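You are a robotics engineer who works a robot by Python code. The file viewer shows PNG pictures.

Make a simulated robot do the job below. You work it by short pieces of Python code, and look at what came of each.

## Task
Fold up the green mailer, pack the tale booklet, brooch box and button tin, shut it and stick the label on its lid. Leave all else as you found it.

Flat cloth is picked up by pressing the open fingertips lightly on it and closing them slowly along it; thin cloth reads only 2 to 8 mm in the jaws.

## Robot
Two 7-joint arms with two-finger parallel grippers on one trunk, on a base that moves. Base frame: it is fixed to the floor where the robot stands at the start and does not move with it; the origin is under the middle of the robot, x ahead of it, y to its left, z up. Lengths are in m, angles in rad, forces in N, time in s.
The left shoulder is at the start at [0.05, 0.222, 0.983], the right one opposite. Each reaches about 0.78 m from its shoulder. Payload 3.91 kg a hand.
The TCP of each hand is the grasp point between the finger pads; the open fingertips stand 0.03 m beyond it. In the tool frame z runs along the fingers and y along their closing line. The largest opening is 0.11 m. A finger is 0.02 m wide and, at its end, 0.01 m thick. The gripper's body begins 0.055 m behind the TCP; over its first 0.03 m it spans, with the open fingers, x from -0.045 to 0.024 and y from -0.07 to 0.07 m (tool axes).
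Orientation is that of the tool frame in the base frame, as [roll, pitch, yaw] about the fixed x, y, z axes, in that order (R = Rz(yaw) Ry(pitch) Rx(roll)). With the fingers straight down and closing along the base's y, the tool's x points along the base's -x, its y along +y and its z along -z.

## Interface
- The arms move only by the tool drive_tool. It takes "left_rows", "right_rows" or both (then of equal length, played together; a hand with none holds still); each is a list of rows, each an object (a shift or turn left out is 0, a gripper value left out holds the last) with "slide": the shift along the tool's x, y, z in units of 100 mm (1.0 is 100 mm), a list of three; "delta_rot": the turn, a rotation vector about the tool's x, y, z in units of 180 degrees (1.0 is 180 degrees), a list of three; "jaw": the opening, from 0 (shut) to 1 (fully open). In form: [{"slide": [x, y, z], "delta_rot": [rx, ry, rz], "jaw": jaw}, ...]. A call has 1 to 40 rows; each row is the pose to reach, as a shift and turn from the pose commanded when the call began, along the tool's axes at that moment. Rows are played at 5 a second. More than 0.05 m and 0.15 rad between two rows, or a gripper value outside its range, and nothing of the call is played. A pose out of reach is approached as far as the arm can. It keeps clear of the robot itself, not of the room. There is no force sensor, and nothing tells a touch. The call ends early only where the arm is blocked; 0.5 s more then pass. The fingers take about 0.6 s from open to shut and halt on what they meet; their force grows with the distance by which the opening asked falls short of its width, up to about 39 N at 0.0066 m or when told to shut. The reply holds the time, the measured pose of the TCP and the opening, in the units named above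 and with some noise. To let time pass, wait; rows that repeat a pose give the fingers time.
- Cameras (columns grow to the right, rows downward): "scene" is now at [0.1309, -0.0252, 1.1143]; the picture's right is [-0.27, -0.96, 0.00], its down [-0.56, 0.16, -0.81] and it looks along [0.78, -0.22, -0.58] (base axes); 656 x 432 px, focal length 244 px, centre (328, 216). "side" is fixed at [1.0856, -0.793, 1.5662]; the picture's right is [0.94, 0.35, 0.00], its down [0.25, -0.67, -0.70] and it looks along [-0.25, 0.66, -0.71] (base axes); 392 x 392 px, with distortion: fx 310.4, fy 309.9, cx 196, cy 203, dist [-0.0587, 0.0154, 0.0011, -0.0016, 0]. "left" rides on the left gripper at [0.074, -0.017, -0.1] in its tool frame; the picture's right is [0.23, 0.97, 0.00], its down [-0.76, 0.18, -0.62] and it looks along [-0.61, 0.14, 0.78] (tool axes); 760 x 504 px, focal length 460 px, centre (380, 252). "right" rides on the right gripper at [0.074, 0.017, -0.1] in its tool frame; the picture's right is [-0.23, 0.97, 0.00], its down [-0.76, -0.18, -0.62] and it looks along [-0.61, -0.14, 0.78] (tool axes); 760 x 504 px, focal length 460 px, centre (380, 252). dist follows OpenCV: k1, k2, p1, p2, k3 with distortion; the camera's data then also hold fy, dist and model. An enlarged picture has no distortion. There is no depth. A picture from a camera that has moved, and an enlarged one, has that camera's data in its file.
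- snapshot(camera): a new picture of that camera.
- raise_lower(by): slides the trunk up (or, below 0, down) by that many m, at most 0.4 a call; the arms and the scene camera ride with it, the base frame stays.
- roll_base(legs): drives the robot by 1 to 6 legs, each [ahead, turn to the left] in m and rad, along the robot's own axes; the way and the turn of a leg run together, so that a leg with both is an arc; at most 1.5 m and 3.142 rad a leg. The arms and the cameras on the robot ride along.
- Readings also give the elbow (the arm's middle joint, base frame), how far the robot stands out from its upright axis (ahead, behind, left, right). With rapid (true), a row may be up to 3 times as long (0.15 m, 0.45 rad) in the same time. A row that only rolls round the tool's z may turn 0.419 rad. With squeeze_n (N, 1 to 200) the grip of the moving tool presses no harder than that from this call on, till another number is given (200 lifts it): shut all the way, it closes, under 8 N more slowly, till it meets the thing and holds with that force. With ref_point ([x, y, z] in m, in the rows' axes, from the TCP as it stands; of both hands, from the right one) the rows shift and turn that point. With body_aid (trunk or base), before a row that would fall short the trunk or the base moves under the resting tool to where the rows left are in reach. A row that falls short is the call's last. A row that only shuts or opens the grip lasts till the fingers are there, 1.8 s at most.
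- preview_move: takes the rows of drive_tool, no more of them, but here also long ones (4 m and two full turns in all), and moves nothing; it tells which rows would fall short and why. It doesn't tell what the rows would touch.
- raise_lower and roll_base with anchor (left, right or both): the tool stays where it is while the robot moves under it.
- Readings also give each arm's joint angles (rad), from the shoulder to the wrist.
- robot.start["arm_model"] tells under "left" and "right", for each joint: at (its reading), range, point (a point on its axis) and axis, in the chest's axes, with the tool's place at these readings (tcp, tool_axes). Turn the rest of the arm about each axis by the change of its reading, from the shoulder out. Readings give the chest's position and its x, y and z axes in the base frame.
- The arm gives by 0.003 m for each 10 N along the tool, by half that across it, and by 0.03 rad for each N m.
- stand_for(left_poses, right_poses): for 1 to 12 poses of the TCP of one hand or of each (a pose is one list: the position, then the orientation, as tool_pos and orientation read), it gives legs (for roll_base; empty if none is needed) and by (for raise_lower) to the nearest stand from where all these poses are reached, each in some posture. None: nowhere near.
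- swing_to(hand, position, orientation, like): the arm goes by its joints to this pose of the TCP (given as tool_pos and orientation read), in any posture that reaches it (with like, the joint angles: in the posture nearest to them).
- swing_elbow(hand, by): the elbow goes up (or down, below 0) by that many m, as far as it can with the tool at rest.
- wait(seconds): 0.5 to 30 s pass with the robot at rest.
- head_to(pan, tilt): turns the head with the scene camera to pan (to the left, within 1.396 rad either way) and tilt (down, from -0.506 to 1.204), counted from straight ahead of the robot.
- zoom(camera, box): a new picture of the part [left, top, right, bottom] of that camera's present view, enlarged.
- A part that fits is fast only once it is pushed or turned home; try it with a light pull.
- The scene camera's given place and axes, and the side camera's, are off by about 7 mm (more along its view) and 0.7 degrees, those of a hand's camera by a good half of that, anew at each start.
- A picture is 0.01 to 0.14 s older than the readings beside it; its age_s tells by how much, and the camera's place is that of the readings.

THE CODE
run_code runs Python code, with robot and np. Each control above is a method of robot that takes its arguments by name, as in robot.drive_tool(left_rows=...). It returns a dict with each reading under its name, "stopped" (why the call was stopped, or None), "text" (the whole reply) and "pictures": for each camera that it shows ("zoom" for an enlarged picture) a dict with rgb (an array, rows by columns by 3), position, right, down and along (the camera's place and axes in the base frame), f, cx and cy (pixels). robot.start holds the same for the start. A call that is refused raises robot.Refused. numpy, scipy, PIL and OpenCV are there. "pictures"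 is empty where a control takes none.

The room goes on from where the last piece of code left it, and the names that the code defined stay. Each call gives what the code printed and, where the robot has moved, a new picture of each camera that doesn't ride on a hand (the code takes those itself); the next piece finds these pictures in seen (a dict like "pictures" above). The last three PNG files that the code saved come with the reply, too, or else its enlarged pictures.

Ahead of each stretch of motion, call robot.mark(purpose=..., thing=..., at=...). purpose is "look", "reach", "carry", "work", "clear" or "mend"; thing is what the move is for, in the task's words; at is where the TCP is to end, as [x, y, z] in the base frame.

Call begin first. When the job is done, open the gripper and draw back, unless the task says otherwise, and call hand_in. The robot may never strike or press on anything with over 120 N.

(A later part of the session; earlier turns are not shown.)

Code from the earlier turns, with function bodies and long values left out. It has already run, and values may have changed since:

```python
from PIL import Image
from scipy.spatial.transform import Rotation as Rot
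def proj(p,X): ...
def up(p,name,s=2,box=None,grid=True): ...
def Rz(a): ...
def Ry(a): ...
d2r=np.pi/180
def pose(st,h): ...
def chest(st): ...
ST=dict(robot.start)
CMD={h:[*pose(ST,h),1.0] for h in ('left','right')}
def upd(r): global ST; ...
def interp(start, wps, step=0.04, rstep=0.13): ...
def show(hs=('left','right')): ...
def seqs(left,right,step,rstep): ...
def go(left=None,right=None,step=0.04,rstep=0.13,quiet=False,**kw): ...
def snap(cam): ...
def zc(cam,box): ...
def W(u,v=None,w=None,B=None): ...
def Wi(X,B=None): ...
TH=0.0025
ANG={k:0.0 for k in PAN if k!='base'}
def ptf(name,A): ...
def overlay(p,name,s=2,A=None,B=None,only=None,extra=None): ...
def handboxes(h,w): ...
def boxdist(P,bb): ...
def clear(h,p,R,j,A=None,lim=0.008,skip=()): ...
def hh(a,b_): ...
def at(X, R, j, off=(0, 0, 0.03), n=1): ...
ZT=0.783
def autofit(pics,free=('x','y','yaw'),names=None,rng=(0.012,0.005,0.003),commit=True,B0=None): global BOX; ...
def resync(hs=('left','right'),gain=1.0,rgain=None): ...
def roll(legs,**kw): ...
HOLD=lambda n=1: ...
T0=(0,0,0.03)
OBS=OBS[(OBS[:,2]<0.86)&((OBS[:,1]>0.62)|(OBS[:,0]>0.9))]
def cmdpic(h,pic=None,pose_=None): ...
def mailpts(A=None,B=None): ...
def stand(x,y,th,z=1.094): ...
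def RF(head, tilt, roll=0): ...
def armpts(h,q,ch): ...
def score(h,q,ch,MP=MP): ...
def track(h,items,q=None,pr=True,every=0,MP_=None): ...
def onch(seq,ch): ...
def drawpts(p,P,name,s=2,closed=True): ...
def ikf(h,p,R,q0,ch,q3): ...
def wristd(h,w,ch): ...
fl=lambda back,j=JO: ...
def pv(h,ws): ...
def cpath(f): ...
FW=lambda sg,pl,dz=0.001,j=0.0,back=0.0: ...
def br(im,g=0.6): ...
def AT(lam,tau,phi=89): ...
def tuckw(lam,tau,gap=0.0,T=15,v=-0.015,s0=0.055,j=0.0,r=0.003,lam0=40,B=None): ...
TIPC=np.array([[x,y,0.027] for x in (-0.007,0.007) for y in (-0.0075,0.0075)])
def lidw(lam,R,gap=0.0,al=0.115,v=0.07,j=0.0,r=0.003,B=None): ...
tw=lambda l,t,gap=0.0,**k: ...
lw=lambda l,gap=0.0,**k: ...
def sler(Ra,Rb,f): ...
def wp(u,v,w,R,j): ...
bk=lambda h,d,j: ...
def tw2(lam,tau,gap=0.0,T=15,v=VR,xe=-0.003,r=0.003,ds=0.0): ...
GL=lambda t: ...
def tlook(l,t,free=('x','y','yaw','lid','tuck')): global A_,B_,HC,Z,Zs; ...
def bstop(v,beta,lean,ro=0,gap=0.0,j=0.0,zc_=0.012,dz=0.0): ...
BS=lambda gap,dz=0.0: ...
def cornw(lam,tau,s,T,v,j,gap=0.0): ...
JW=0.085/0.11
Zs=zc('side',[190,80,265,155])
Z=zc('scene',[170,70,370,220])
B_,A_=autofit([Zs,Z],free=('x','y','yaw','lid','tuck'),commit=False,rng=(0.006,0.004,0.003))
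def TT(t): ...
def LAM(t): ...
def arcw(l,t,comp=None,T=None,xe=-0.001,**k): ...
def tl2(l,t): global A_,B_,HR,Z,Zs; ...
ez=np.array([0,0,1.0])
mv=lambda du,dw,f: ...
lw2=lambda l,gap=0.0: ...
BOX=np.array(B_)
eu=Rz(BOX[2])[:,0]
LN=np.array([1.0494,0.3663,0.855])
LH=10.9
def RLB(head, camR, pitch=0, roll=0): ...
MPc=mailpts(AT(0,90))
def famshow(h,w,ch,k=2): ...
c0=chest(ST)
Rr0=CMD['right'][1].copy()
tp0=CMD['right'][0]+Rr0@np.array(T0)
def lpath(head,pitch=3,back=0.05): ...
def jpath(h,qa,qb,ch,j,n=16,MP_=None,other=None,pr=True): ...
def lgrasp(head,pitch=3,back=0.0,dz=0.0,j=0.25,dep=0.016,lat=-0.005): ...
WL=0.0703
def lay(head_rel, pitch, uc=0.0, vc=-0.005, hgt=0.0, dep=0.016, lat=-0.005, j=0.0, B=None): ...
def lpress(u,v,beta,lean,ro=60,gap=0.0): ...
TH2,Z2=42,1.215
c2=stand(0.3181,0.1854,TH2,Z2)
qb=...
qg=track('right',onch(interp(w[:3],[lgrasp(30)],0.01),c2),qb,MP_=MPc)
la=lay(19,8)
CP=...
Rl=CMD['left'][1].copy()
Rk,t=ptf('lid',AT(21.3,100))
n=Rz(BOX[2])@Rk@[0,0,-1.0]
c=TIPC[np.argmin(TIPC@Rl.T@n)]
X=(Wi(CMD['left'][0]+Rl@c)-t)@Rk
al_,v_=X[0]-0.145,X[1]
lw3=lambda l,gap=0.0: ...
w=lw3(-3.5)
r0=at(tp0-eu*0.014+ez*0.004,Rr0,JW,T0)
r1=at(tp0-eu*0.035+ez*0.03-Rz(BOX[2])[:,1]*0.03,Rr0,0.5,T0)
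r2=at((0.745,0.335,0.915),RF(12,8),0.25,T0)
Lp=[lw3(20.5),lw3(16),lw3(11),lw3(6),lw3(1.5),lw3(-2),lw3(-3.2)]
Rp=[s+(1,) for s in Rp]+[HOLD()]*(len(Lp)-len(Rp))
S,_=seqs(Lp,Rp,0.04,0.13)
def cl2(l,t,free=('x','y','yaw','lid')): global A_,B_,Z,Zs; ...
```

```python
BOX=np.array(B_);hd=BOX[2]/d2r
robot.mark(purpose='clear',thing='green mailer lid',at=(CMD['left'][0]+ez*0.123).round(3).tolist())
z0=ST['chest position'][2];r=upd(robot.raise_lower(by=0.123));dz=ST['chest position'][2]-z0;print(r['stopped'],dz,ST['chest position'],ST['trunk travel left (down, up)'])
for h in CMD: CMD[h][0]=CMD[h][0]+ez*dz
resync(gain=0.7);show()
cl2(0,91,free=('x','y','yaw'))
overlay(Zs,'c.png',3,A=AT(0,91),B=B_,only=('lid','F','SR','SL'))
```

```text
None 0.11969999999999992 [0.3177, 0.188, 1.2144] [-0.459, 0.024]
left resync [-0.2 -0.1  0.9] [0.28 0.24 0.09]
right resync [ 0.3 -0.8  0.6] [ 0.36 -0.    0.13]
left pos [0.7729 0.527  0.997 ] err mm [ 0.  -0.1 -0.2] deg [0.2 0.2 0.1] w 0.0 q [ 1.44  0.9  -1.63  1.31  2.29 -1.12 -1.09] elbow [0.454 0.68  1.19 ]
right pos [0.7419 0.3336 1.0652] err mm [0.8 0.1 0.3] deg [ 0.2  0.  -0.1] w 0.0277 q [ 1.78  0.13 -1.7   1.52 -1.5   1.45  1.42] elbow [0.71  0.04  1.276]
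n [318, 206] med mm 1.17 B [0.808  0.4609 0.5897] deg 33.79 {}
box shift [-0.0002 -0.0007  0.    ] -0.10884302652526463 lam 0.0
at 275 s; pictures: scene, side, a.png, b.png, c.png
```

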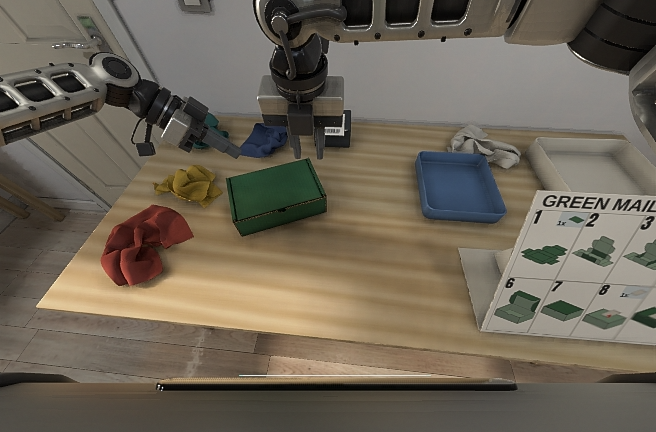

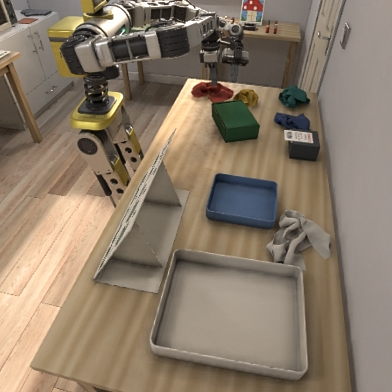

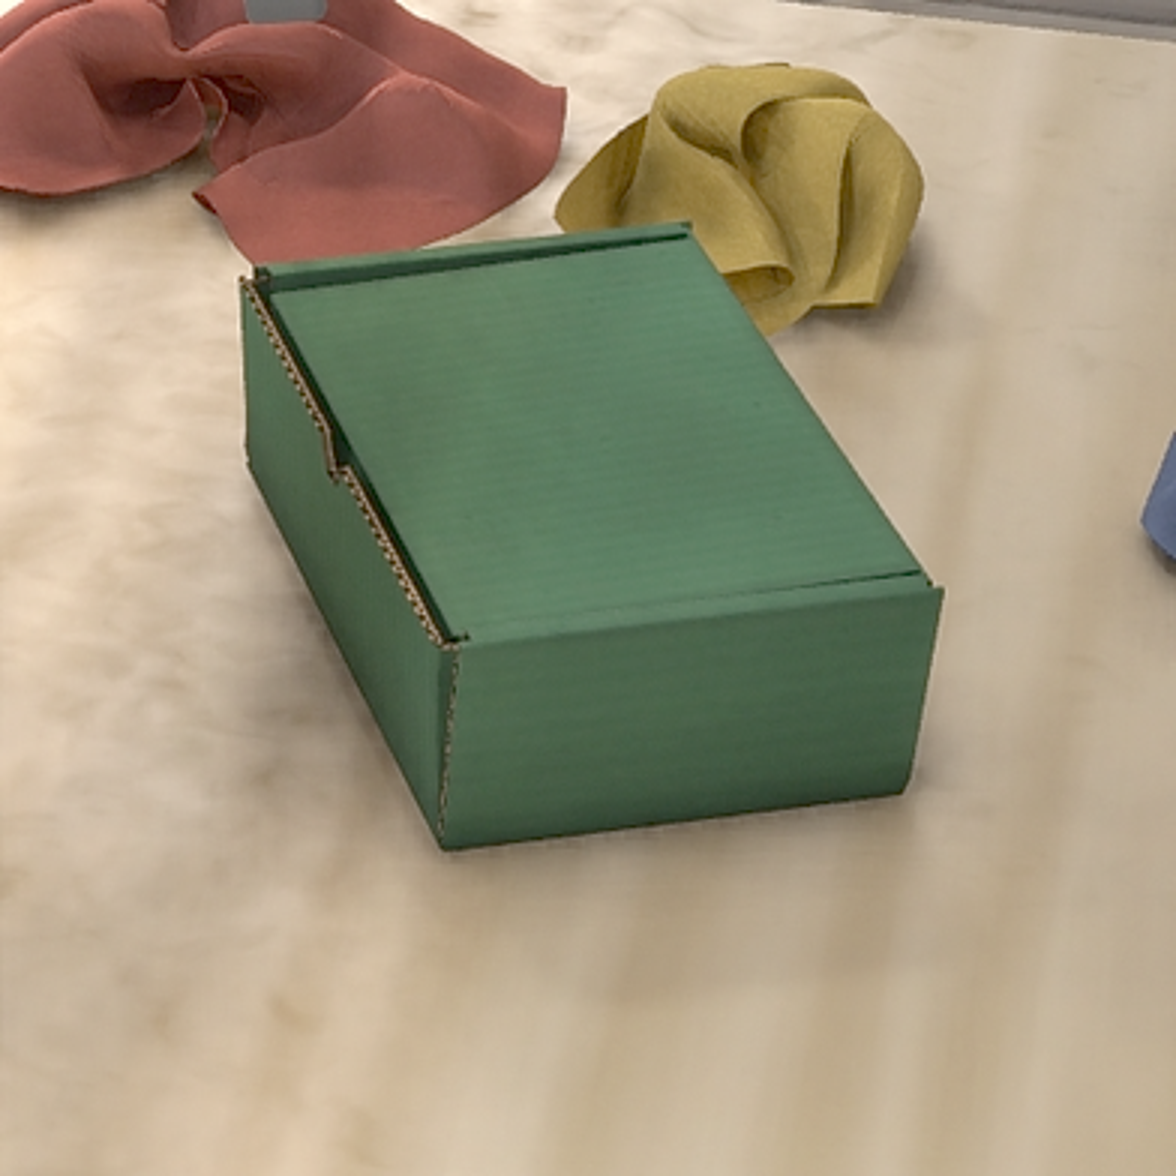

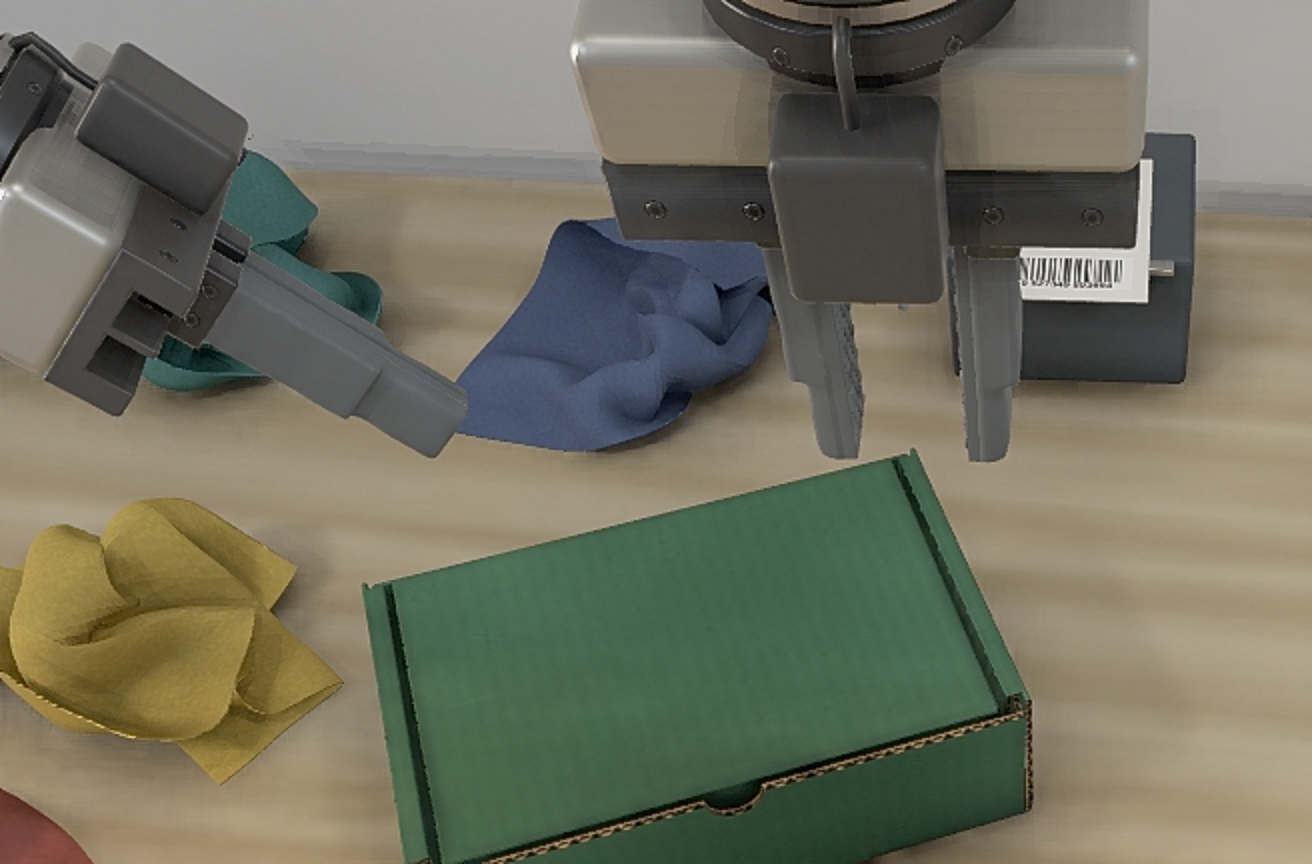

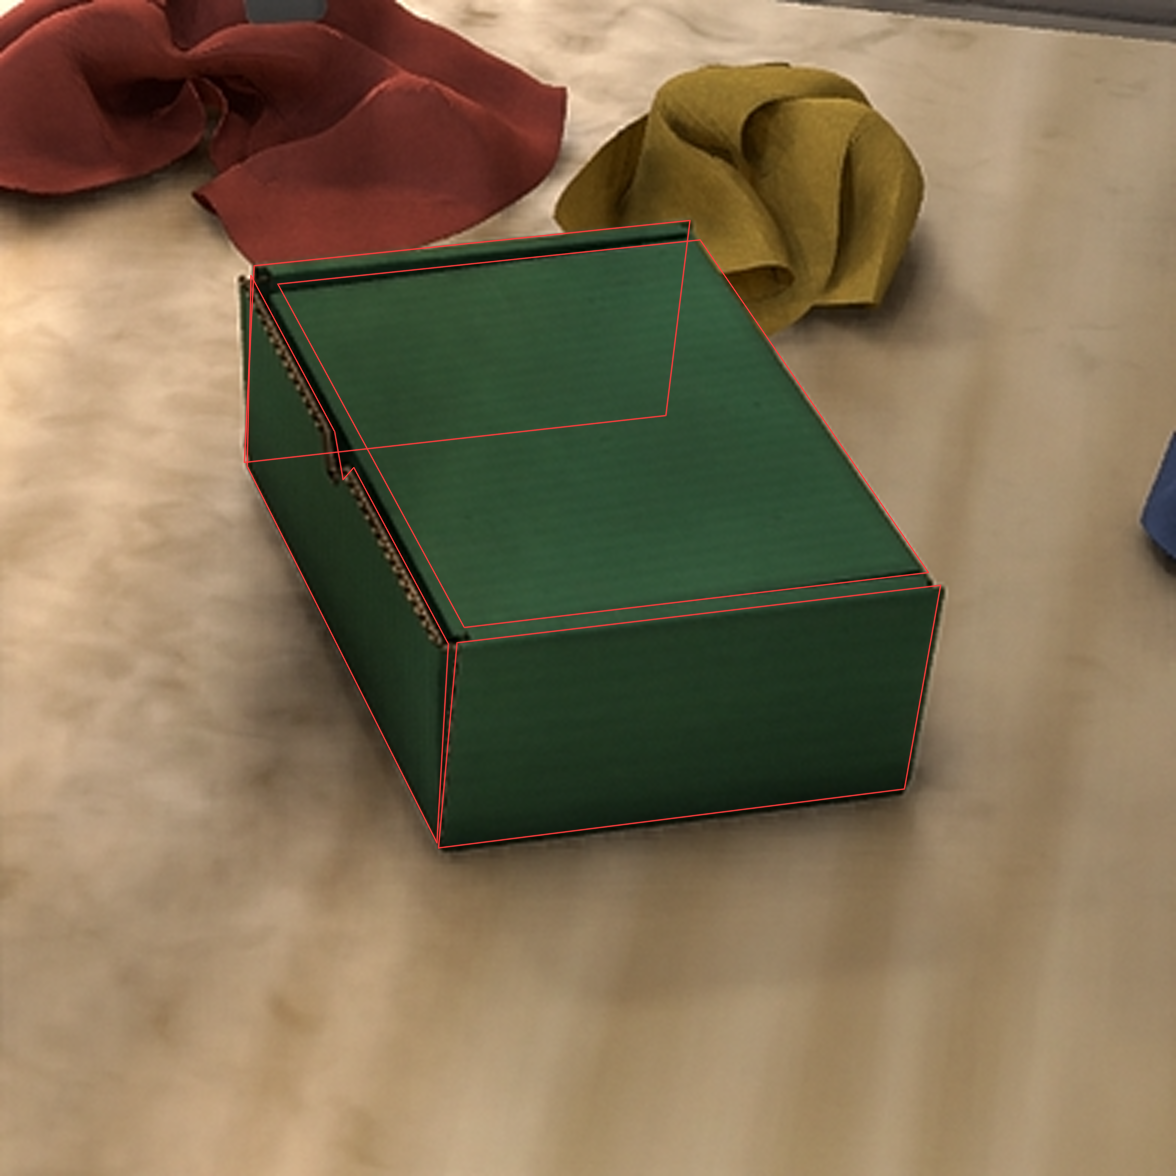

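```python
BOX=np.array(B_);hd=BOX[2]/d2r;ANG.update(AT(-0.7,91));MPc=mailpts();MP=MPc
robot.mark(purpose='reach',thing='label',at=lgrasp(30)[0].round(3).tolist())
roll([[0,42*d2r-ST['robot x, y, heading'][2]]]);show()
Sc=snap('scene');print(proj(Sc,np.array([LN,LN+Rz(LH*d2r)@[0.114,0,0]])))
u0,v0=proj(Sc,np.array([LN+Rz(LH*d2r)@[0.057,0,-0.02]]))[0];ZL=zc('scene',[int(u0-55),int(v0-36),int(u0+55),int(v0+36)]);ZS=zc('side',[272,115,337,180])
LC=np.array([(1.154,0.425,0.855),(1.1685,0.350,0.855),(1.0565,0.3289,0.855),(1.0423,0.4036,0.855)])
drawpts(ZL,[LC],'a.png',2);drawpts(ZS,[LC],'b.png',3)
```

```text
base [0.3181 0.1855 0.248 ] -> [0.3181 0.188  0.743 ] None
left resync [ 1.1 -2.6  2. ] [-0.03 -0.06 -0.01]
right resync [ 1.4 -2.3  0.6] [ 0.26  0.   -0.02]
left pos [0.5569 0.702  0.9988] err mm [ 0.2 -1.   0.4] deg [0.  0.  0.1] w 0.0 q [ 1.44  0.9  -1.63  1.31  2.29 -1.13 -1.09] elbow [0.202 0.685 1.188]
right pos [0.6204 0.517  1.0652] err mm [-0.4 -0.8  0. ] deg [ 0.1 -0.1 -0.1] w 0.0277 q [ 1.78  0.13 -1.7   1.52 -1.5   1.45  1.42] elbow [0.728 0.242 1.279]
[[456.3303 153.8564]
 [466.1363 132.7352]]
at 277 s; pictures: scene, side, a.png, b.png
```

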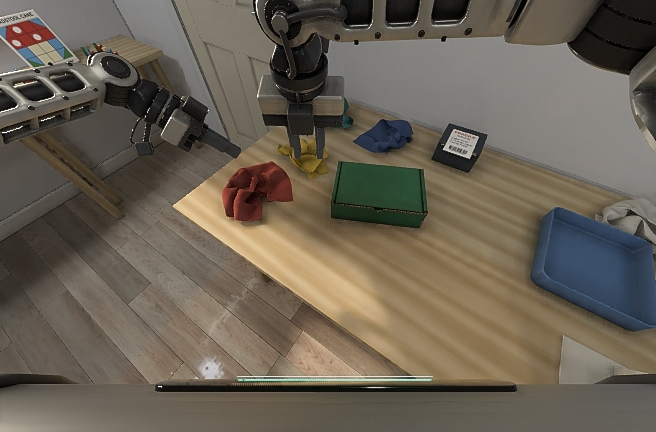

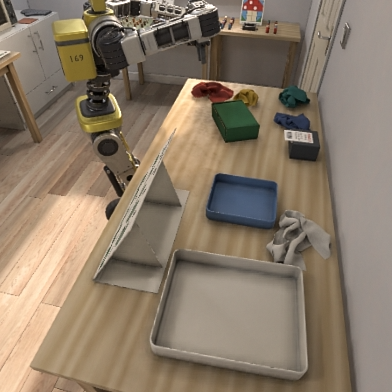

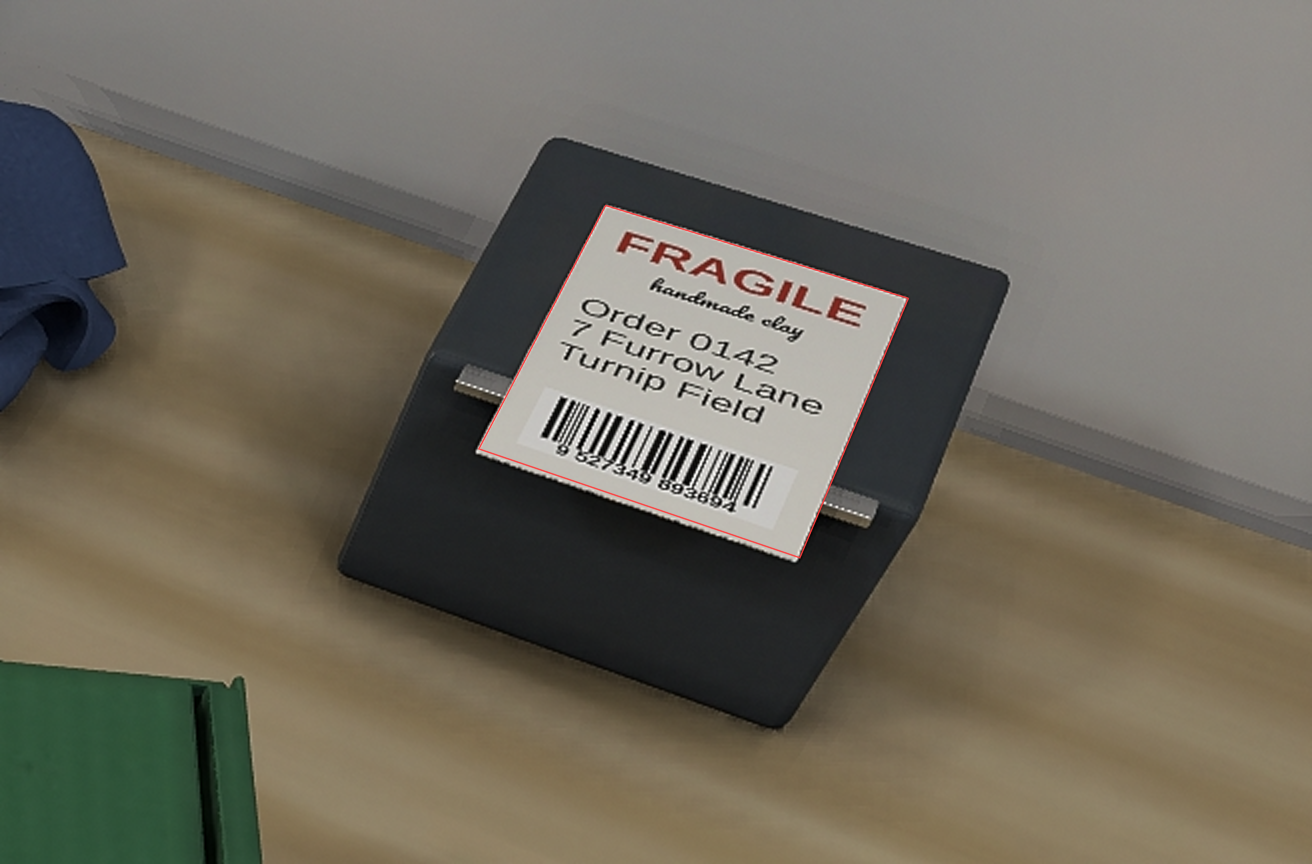

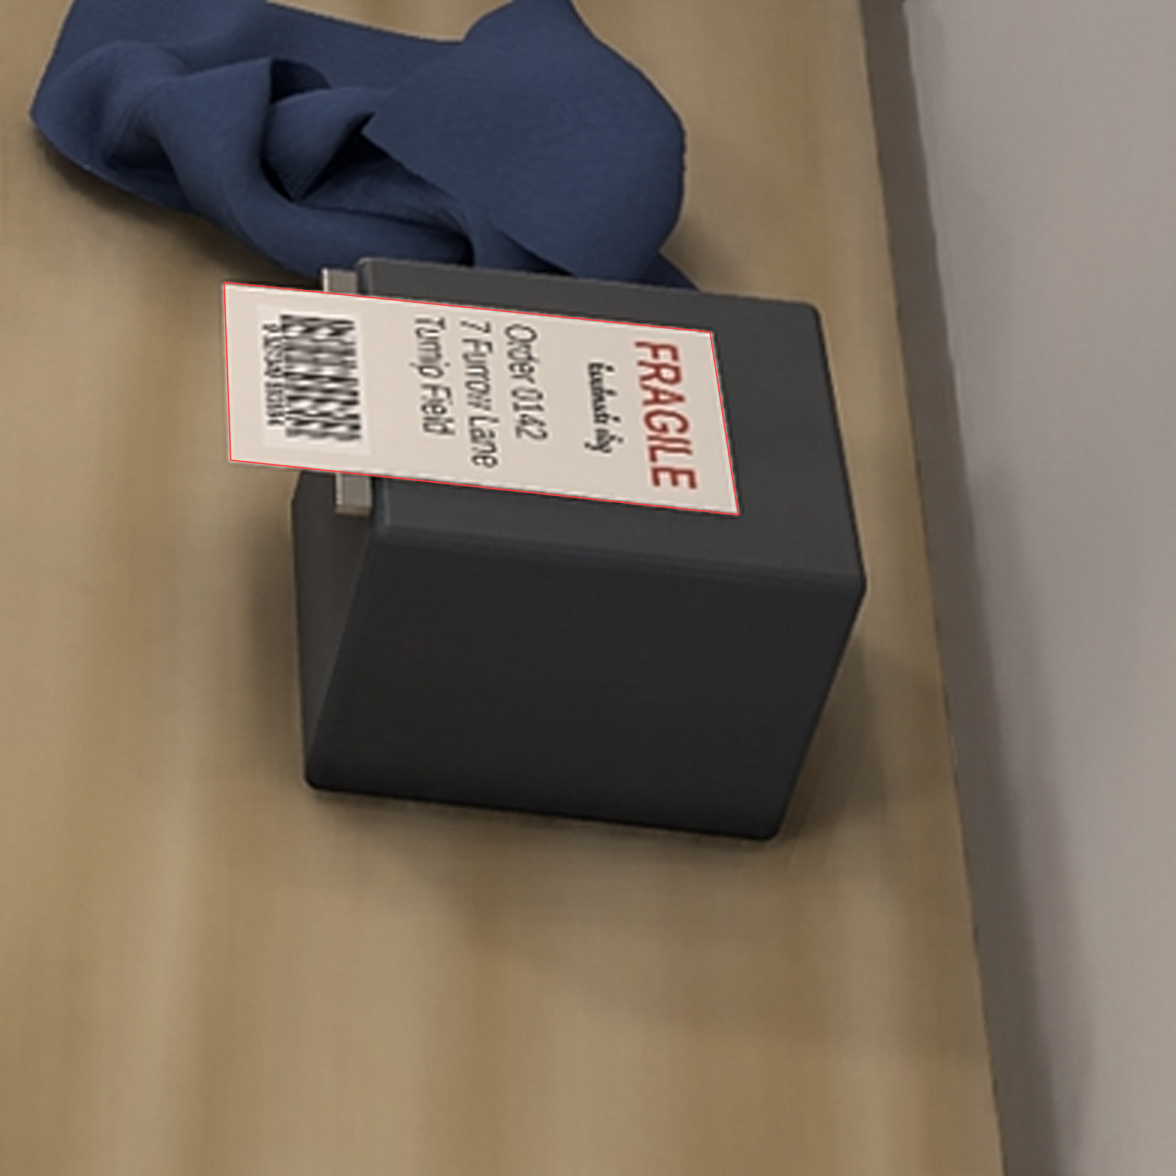

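```python
c2=chest(ST);qa=np.array(ST['right_joint angles'])
def lgrasp(head=28,pitch=1.5,back=0.0,dz=0.0,j=0.25,dep=0.014,lat=-0.004):
    Rg=RLB(head,True,pitch);return at(LN+Rz(LH*d2r)@[dep,lat,dz]-Rg[:,2]*back,Rg,j,T0)
for head,pitch,back,dz,q3 in ((28,1.5,0.06,0.06,-2.3),(28,12,0.05,0.05,-2.3),(28,20,0.05,0.04,-2.3),(28,12,0.05,0.065,-2.3),(28,1.5,0.06,0.08,-2.3)):
    w=lgrasp(head,pitch,back,dz);qb,e=ikf('right',w[0],w[1],np.array([1.35,0.4,-2.2,1.0,-0.7,-0.8,1.1]),c2,q3);print(head,pitch,back,dz,q3,qb.round(2),round(e,4),armpts('right',qb,c2)[3].round(3))
    jpath('right',qa,qb,c2,0.25,MP_=MPc,other=tuple(CMD['left']),pr=2 if (pitch,dz)==(12,0.05) else 1,n=12)
    qg=track('right',onch(interp(w[:3],[lgrasp(back=0.035),lgrasp()],0.015),c2),qb,MP_=MPc)
```

```text
28 1.5 0.06 0.06 -2.3 [ 1.34  0.77 -2.3   1.46 -0.52 -1.25  0.96] 0.0 [0.795 0.057 1.149]
swing: arm-board 0.084 arm-mailer 0.056 body 0.182 hand-mailer 0.019 hand-things 0.084 table 0.075 hh 0.089
right 8 rows: ik -0.0000 arm-board 0.080 arm-mailer 0.033 body 0.211 lim 0.27 hand-mailer 0.037 hand-things 0.019 dq -0.08 
    q [ 1.13  0.52 -2.27  0.87 -0.54 -1.03  1.19] elbow [0.768 0.118 1.089]
28 12 0.05 0.05 -2.3 [ 1.44  0.81 -2.3   1.52 -0.35 -1.05  0.84] 0.0 [0.799 0.048 1.174]
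    [0.621 0.517 1.063] [0.228 0.356 0.182 0.185 0.197 0.251 0.137]
    [0.616 0.527 1.041] [0.221 0.327 0.191 0.16  0.175 0.225 0.128]
    [0.616 0.539 1.025] [0.212 0.299 0.199 0.146 0.159 0.208 0.111]
    [0.626 0.551 1.016] [0.203 0.272 0.206 0.137 0.142 0.196 0.1  ]
    [0.647 0.562 1.01 ] [0.192 0.244 0.213 0.132 0.129 0.19  0.099]
    [0.681 0.569 1.004] [0.18  0.216 0.219 0.123 0.125 0.185 0.116]
    [0.727 0.567 0.996] [0.167 0.188 0.226 0.109 0.121 0.179 0.159]
    [0.782 0.552 0.986] [0.154 0.16  0.232 0.096 0.117 0.167 0.219]
    [0.842 0.522 0.971] [0.14  0.132 0.237 0.076 0.135 0.147 0.289]
    [0.902 0.474 0.954] [0.126 0.105 0.243 0.056 0.1   0.127 0.347]
    [0.955 0.409 0.936] [0.111 0.089 0.248 0.038 0.089 0.108 0.414]
    [0.995 0.328 0.922] [0.098 0.087 0.253 0.063 0.078 0.092 0.461]
swing: arm-board 0.098 arm-mailer 0.087 body 0.182 hand-mailer 0.038 hand-things 0.078 table 0.092 hh 0.099
right 8 rows: ik -0.0000 arm-board 0.080 arm-mailer 0.033 body 0.211 lim 0.27 hand-mailer 0.037 hand-things 0.019 dq -0.11 
    q [ 1.13  0.52 -2.27  0.87 -0.54 -1.03  1.18] elbow [0.768 0.117 1.089]
28 20 0.05 0.04 -2.3 [ 1.51  0.84 -2.3   1.55 -0.18 -0.92  0.72] 0.0 [0.801 0.043 1.189]
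swing: arm-board 0.107 arm-mailer 0.108 body 0.182 hand-mailer 0.052 hand-things 0.078 table 0.102 hh 0.106
right 8 rows: ik -0.0000 arm-board 0.077 arm-mailer 0.033 body 0.211 lim 0.28 hand-mailer 0.037 hand-things 0.019 dq -0.12 
    q [ 1.12  0.52 -2.24  0.87 -0.56 -1.02  1.18] elbow [0.768 0.115 1.088]
28 12 0.05 0.065 -2.3 [ 1.48  0.84 -2.3   1.56 -0.33 -1.05  0.8 ] 0.0 [0.8   0.042 1.183]
swing: arm-board 0.102 arm-mailer 0.099 body 0.182 hand-mailer 0.053 hand-things 0.086 table 0.107 hh 0.102
right 9 rows: ik -0.0000 arm-board 0.080 arm-mailer 0.033 body 0.211 lim 0.27 hand-mailer 0.037 hand-things 0.019 dq -0.10 
    q [ 1.13  0.52 -2.27  0.87 -0.54 -1.03  1.18] elbow [0.768 0.117 1.089]
28 1.5 0.06 0.08 -2.3 [ 1.39  0.81 -2.3   1.53 -0.51 -1.24  0.91] 0.0 [0.798 0.048 1.162]
swing: arm-board 0.089 arm-mailer 0.073 body 0.182 hand-mailer 0.039 hand-things 0.095 table 0.095 hh 0.093
right 9 rows: ik -0.0000 arm-board 0.080 arm-mailer 0.033 body 0.211 lim 0.27 hand-mailer 0.037 hand-things 0.019 dq -0.09 
    q [ 1.13  0.52 -2.27  0.87 -0.54 -1.03  1.19] elbow [0.768 0.118 1.089]
at 277 s; pictures: none, as the robot has not moved
```

```python
w=lgrasp(28,20,0.05,0.045);qb,e=ikf('right',w[0],w[1],np.array([1.5,0.8,-2.3,1.5,-0.2,-0.9,0.7]),c2,-2.3)
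r=upd(robot.swing_to(hand='right',position=w[0].tolist(),orientation=Rot.from_matrix(w[1]).as_euler('xyz').tolist(),like=qb.tolist()));print(r['stopped'],r['text'][:300])
CMD['right']=[w[0].copy(),w[1].copy(),CMD['right'][2]];show();print(qb.round(2))
PG=[lgrasp(28,8,0.042,0.014),lgrasp(28,1.5,0.032,0.001)]
track('right',onch(interp(CMD['right'],PG+[lgrasp()],0.015),chest(ST)),MP_=MPc);print(pv('right',PG+[lgrasp()]))
```

```text
None clock: 280.7
left_tool_pos: [0.5569, 0.7019, 0.9989]
left_orientation: [-2.895, 0.731, 2.721]
left_grip_width: 0.0
left_joint angles: [1.438, 0.904, -1.628, 1.307, 2.29, -1.127, -1.091]
left_elbow: [0.2025, 0.6852, 1.1882]
right_tool_pos: [0.9965, 0.3287, 0.9275]
right_orientation: [-1.923, 0.005, -
left pos [0.5569 0.7019 0.9989] err mm [ 0.2 -1.1  0.5] deg [-0.   0.1  0. ] w 0.0 q [ 1.44  0.9  -1.63  1.31  2.29 -1.13 -1.09] elbow [0.202 0.685 1.188]
right pos [0.9965 0.3287 0.9275] err mm [-1.  -1.   0.1] deg [ 0.2  0.3 -0.1] w 0.0277 q [ 1.49  0.86 -2.24  1.56 -0.18 -0.91  0.67] elbow [0.799 0.036 1.185]
[ 1.53  0.84 -2.3   1.56 -0.17 -0.92  0.7 ]
right 9 rows: ik -0.0000 arm-board 0.073 arm-mailer 0.033 body 0.211 lim 0.34 hand-mailer 0.037 hand-things 0.019 dq -0.12 
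    q [ 1.1   0.54 -2.19  0.87 -0.59 -1.02  1.15] elbow [0.769 0.111 1.085]
every row is in reach
at 281 s; pictures: scene, side
```

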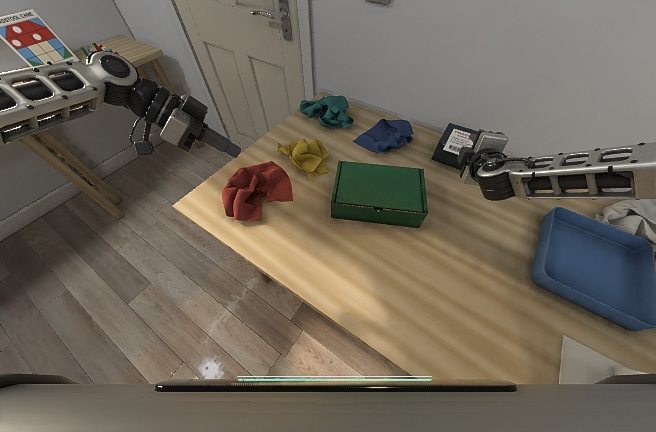

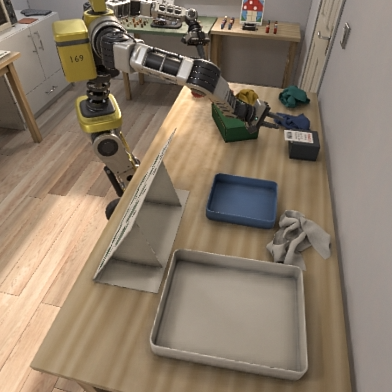

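```python
R1=cmdpic('right',pose_=pose(ST,'right'))
PG=[lgrasp(28,8,0.042,0.016),lgrasp(28,1.5,0.034,0.003)]
go(right=PG,step=0.03)
R2=cmdpic('right',pose_=pose(ST,'right'));pm,Rm=pose(ST,'right')
drawpts(R1,[LC],'a.png',2);drawpts(R2,[LC]+[[pm+Rm@[x,0,0.03] for x in (-0.01,0.01)]],'b.png',2)
ZS=zc('side',[235,100,335,200]);up(ZS,'c.png',2)
```

```text
right pos [1.0078 0.3362 0.8577] err mm [ 0.4  1.2 -2. ] deg [-0.   0.1 -0.2] w 0.0277 q [ 1.11  0.64 -2.15  1.1  -0.61 -1.13  1.05] elbow [0.777 0.084 1.095]
at 282 s; pictures: scene, side, a.png, b.png, c.png
```

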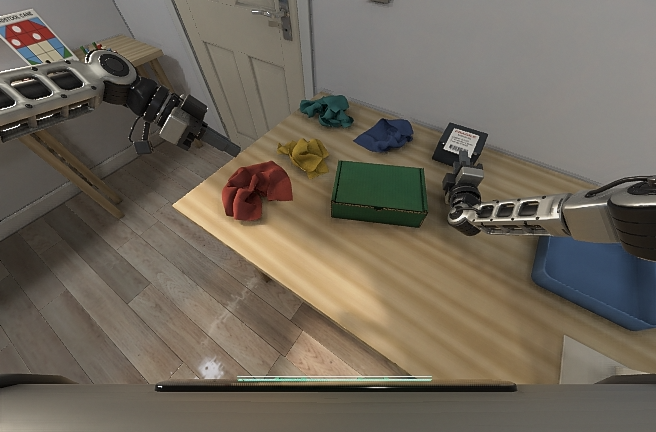

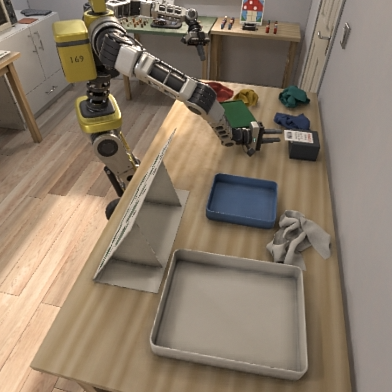

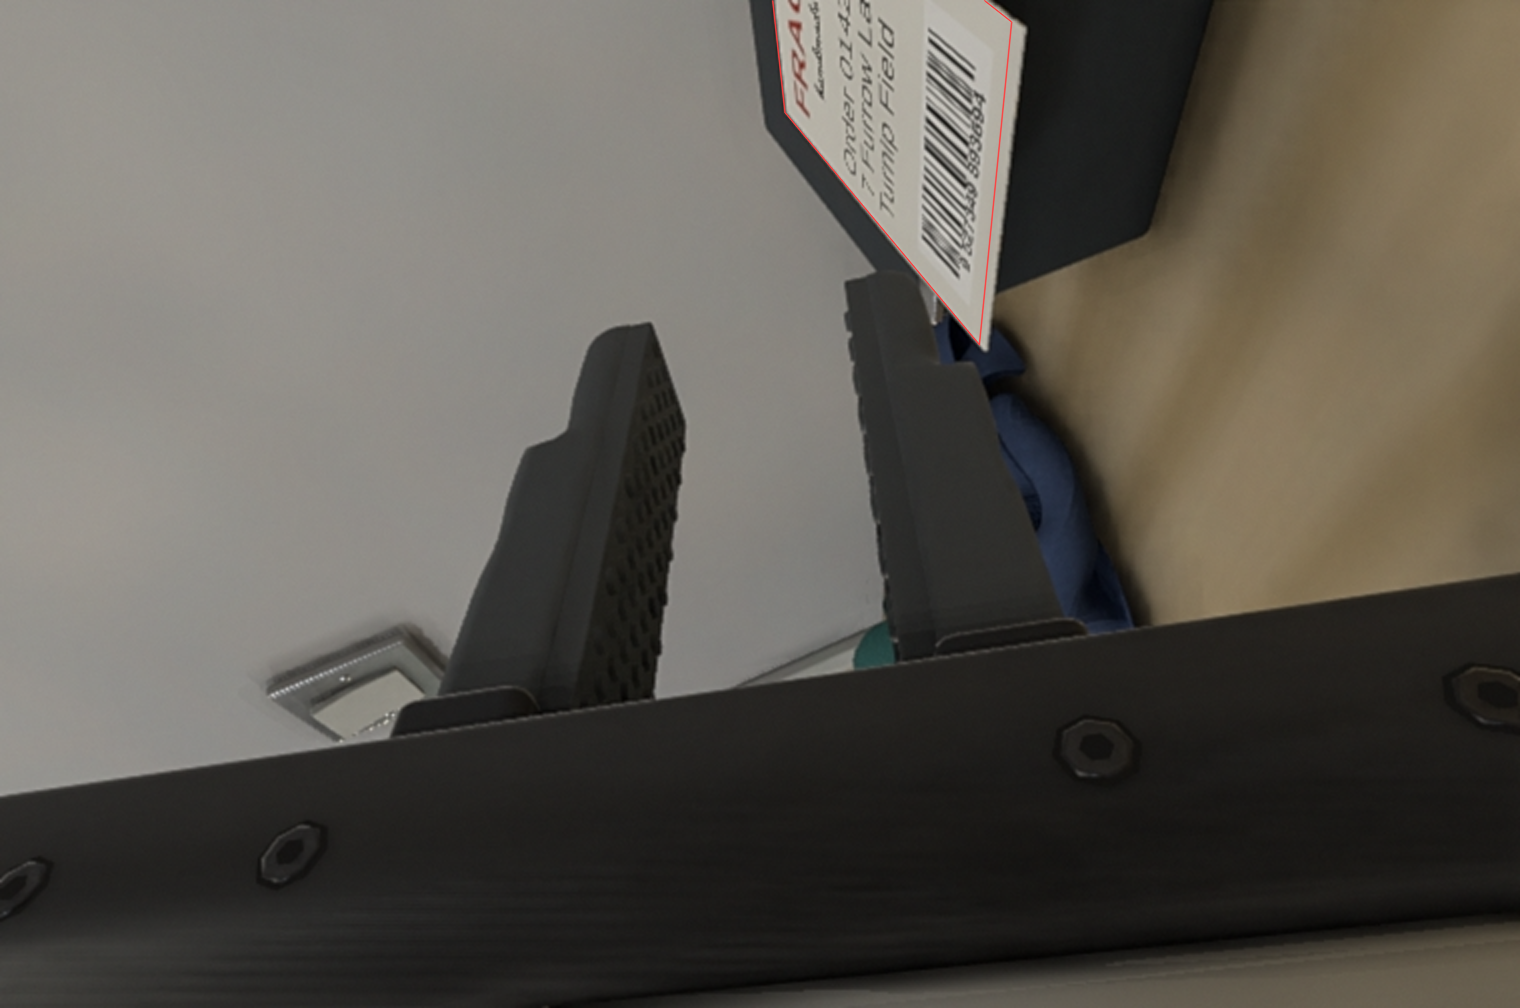

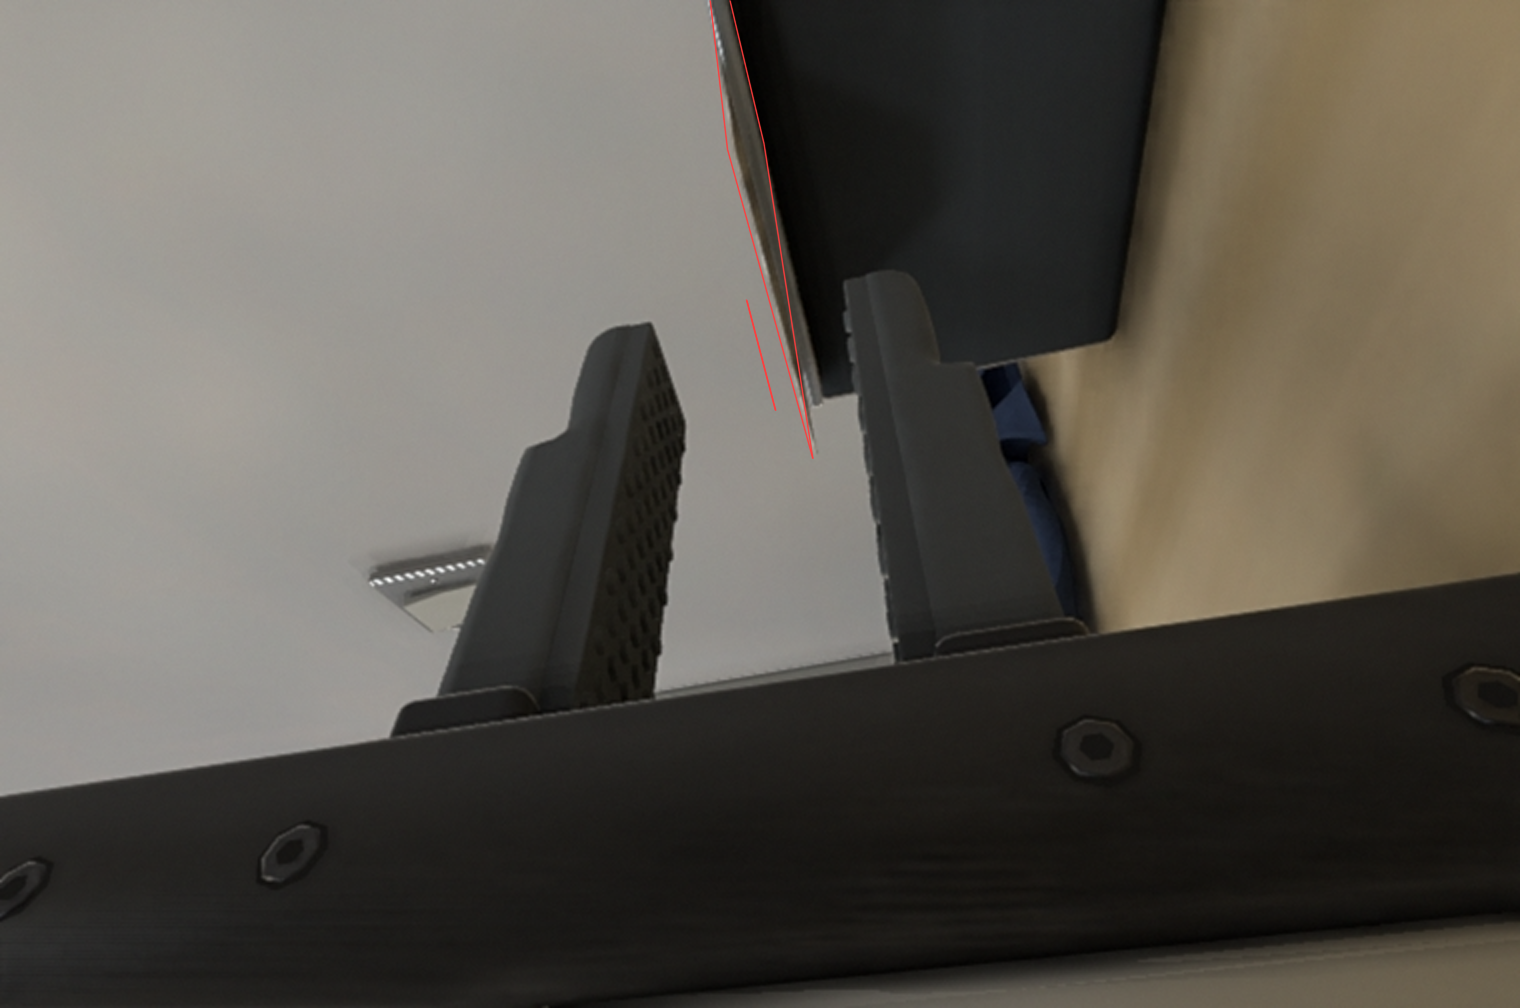

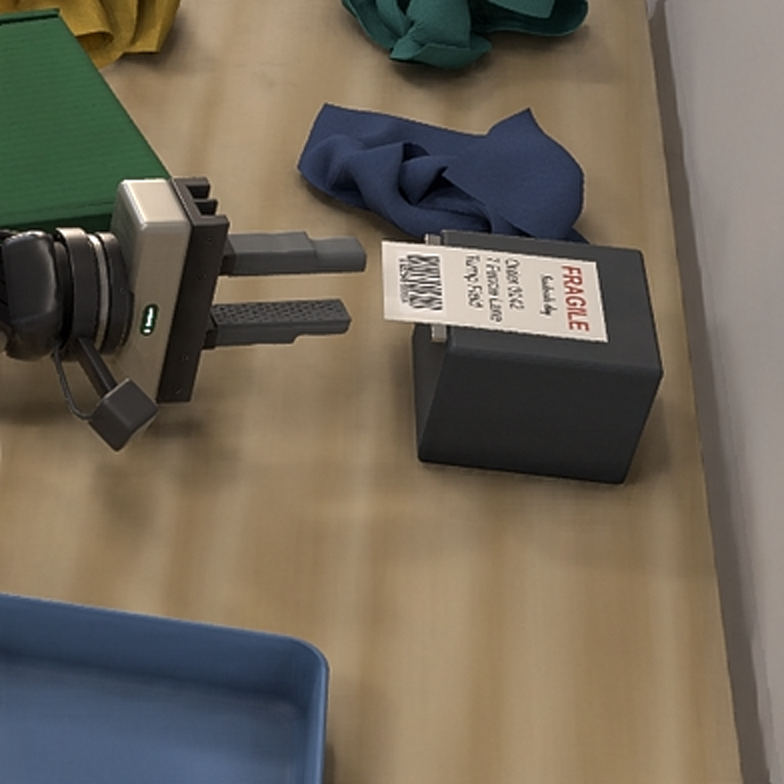

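```python
G0=lgrasp(28,1.0,0,0.001,dep=0.0135)
go(right=[G0[:3]+(2,)],step=0.03)
R3=cmdpic('right',pose_=pose(ST,'right'));pm,Rm=pose(ST,'right');print((pm+Rm@np.array(T0)).round(4))
R3['rgb']=br(R3['rgb'],0.7);drawpts(R3,[LC-[0,0,0.001]]+[[pm+Rm@[x,0,0.03] for x in (-0.01,0.01)]],'b.png',2)
ZS=zc('side',[270,118,325,173]);up(ZS,'c.png',2)
```

```text
right pos [1.0359 0.3508 0.8569] err mm [-1.  -0.   0.4] deg [ 0.2  0.  -0.1] w 0.0277 q [ 1.08  0.55 -2.12  0.88 -0.63 -1.01  1.13] elbow [0.766 0.104 1.083]
[1.0624 0.3649 0.8564]
at 283 s; pictures: scene, side, b.png, c.png
```

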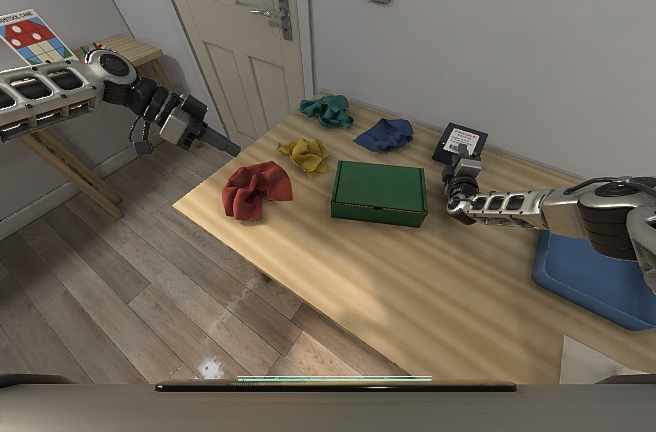

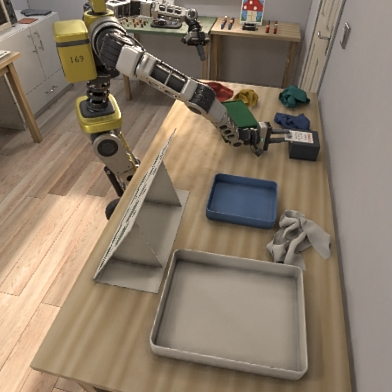

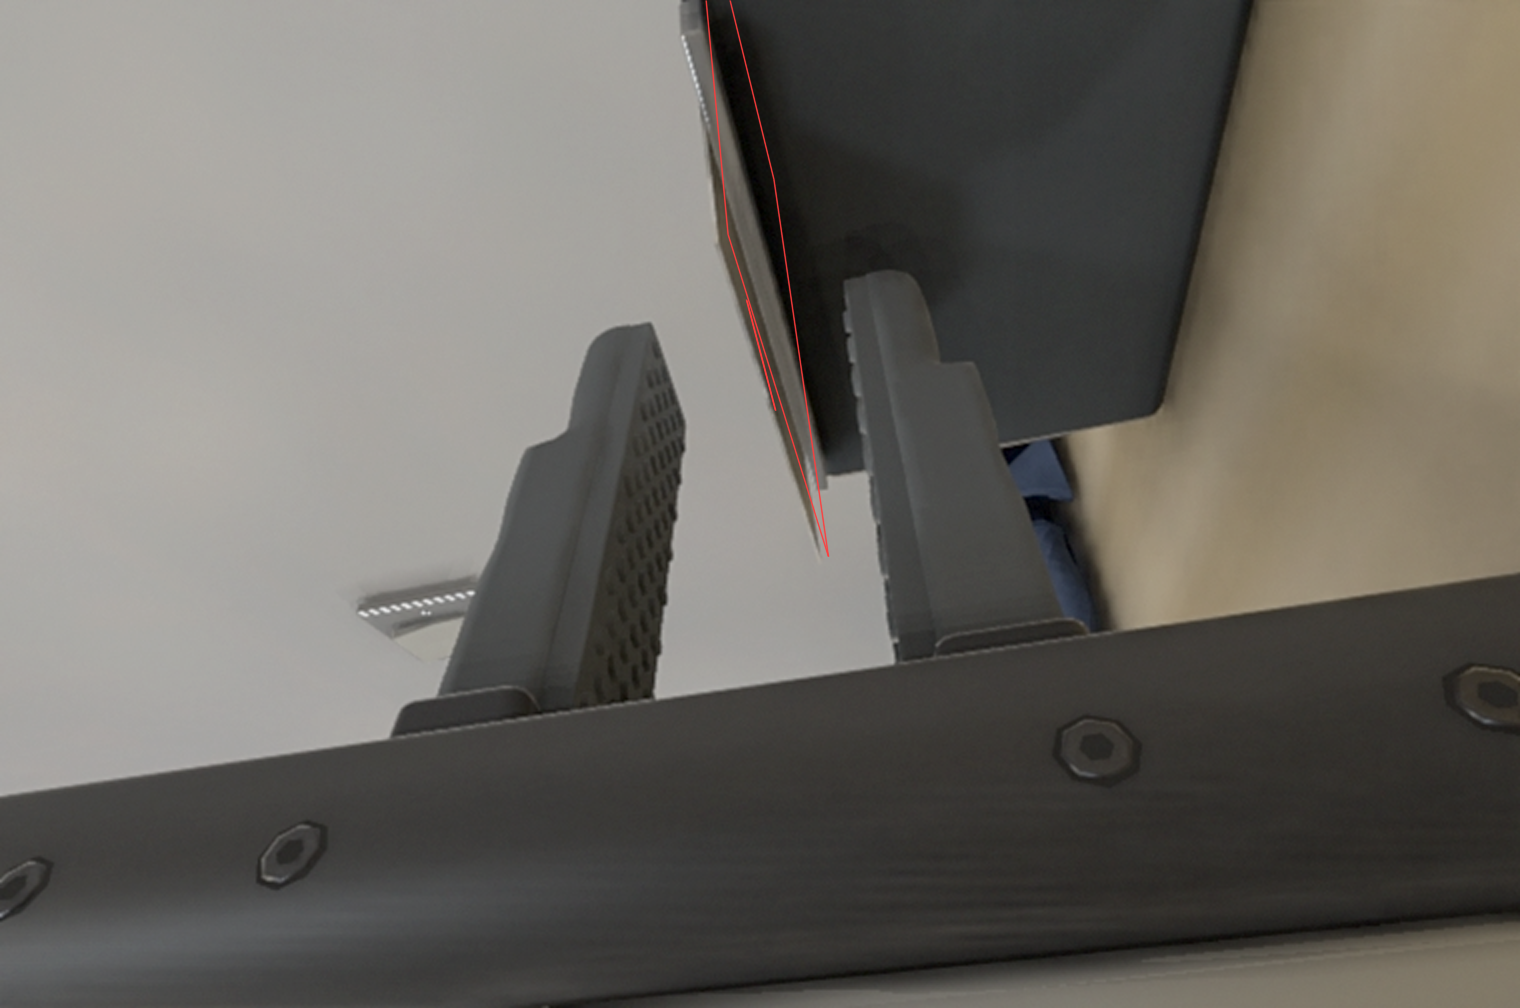

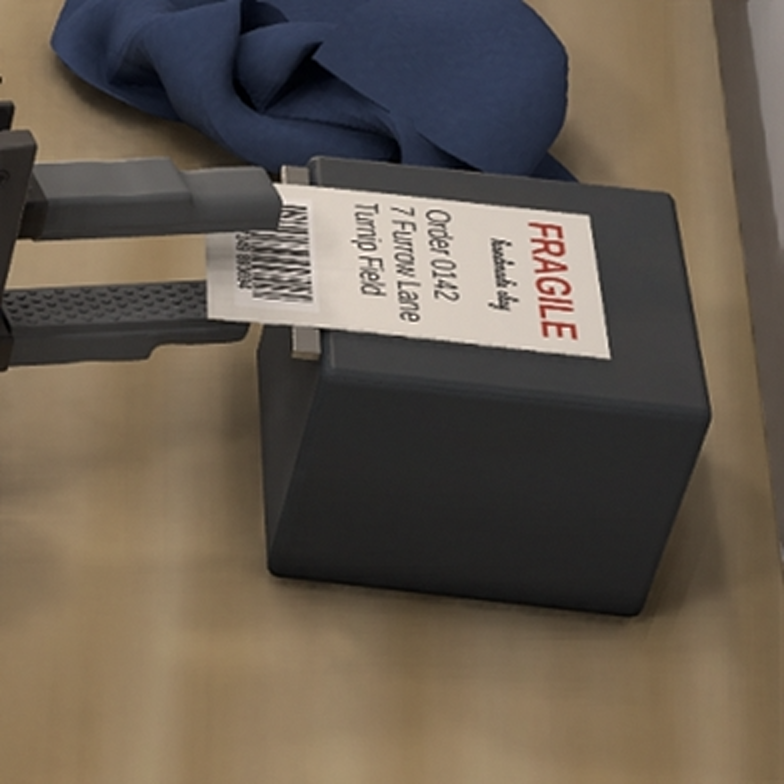

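```python
go(right=[(None,None,0.0,1)])
el=Rz(LH*d2r)[:,0];pg,Rg=CMD['right'][0].copy(),CMD['right'][1].copy()
robot.mark(purpose='carry',thing='label',at=lay(17,8)[0].round(3).tolist())
go(right=[(pg-el*0.003+ez*0.004,None,0,1),(pg-el*0.008+ez*0.011,None,0,1),(pg-el*0.016+ez*0.02,None,0,1)])
robot.snapshot(camera='side')
R4=cmdpic('right',pose_=pose(ST,'right'));R4['rgb']=br(R4['rgb'],0.7);up(R4,'b.png',2)
ZS=zc('side',[270,118,325,173]);up(ZS,'c.png',2);ZL2=zc('scene',[406,105,516,177]);up(ZL2,'a.png',2)
```

```text
right pos [1.0358 0.3508 0.8569] err mm [-1.1 -0.   0.4] deg [ 0.2  0.1 -0.2] w 0.0001 q [ 1.08  0.55 -2.12  0.88 -0.63 -1.01  1.13] elbow [0.766 0.104 1.083]
right pos [1.0218 0.347  0.8749] err mm [ 0.6 -0.8 -1.6] deg [ 0.2  0.1 -0.2] w 0.0002 q [ 1.14  0.63 -2.13  1.07 -0.6  -1.08  1.04] elbow [0.778 0.091 1.102]
at 285 s; pictures: scene, side, b.png, c.png, a.png
```

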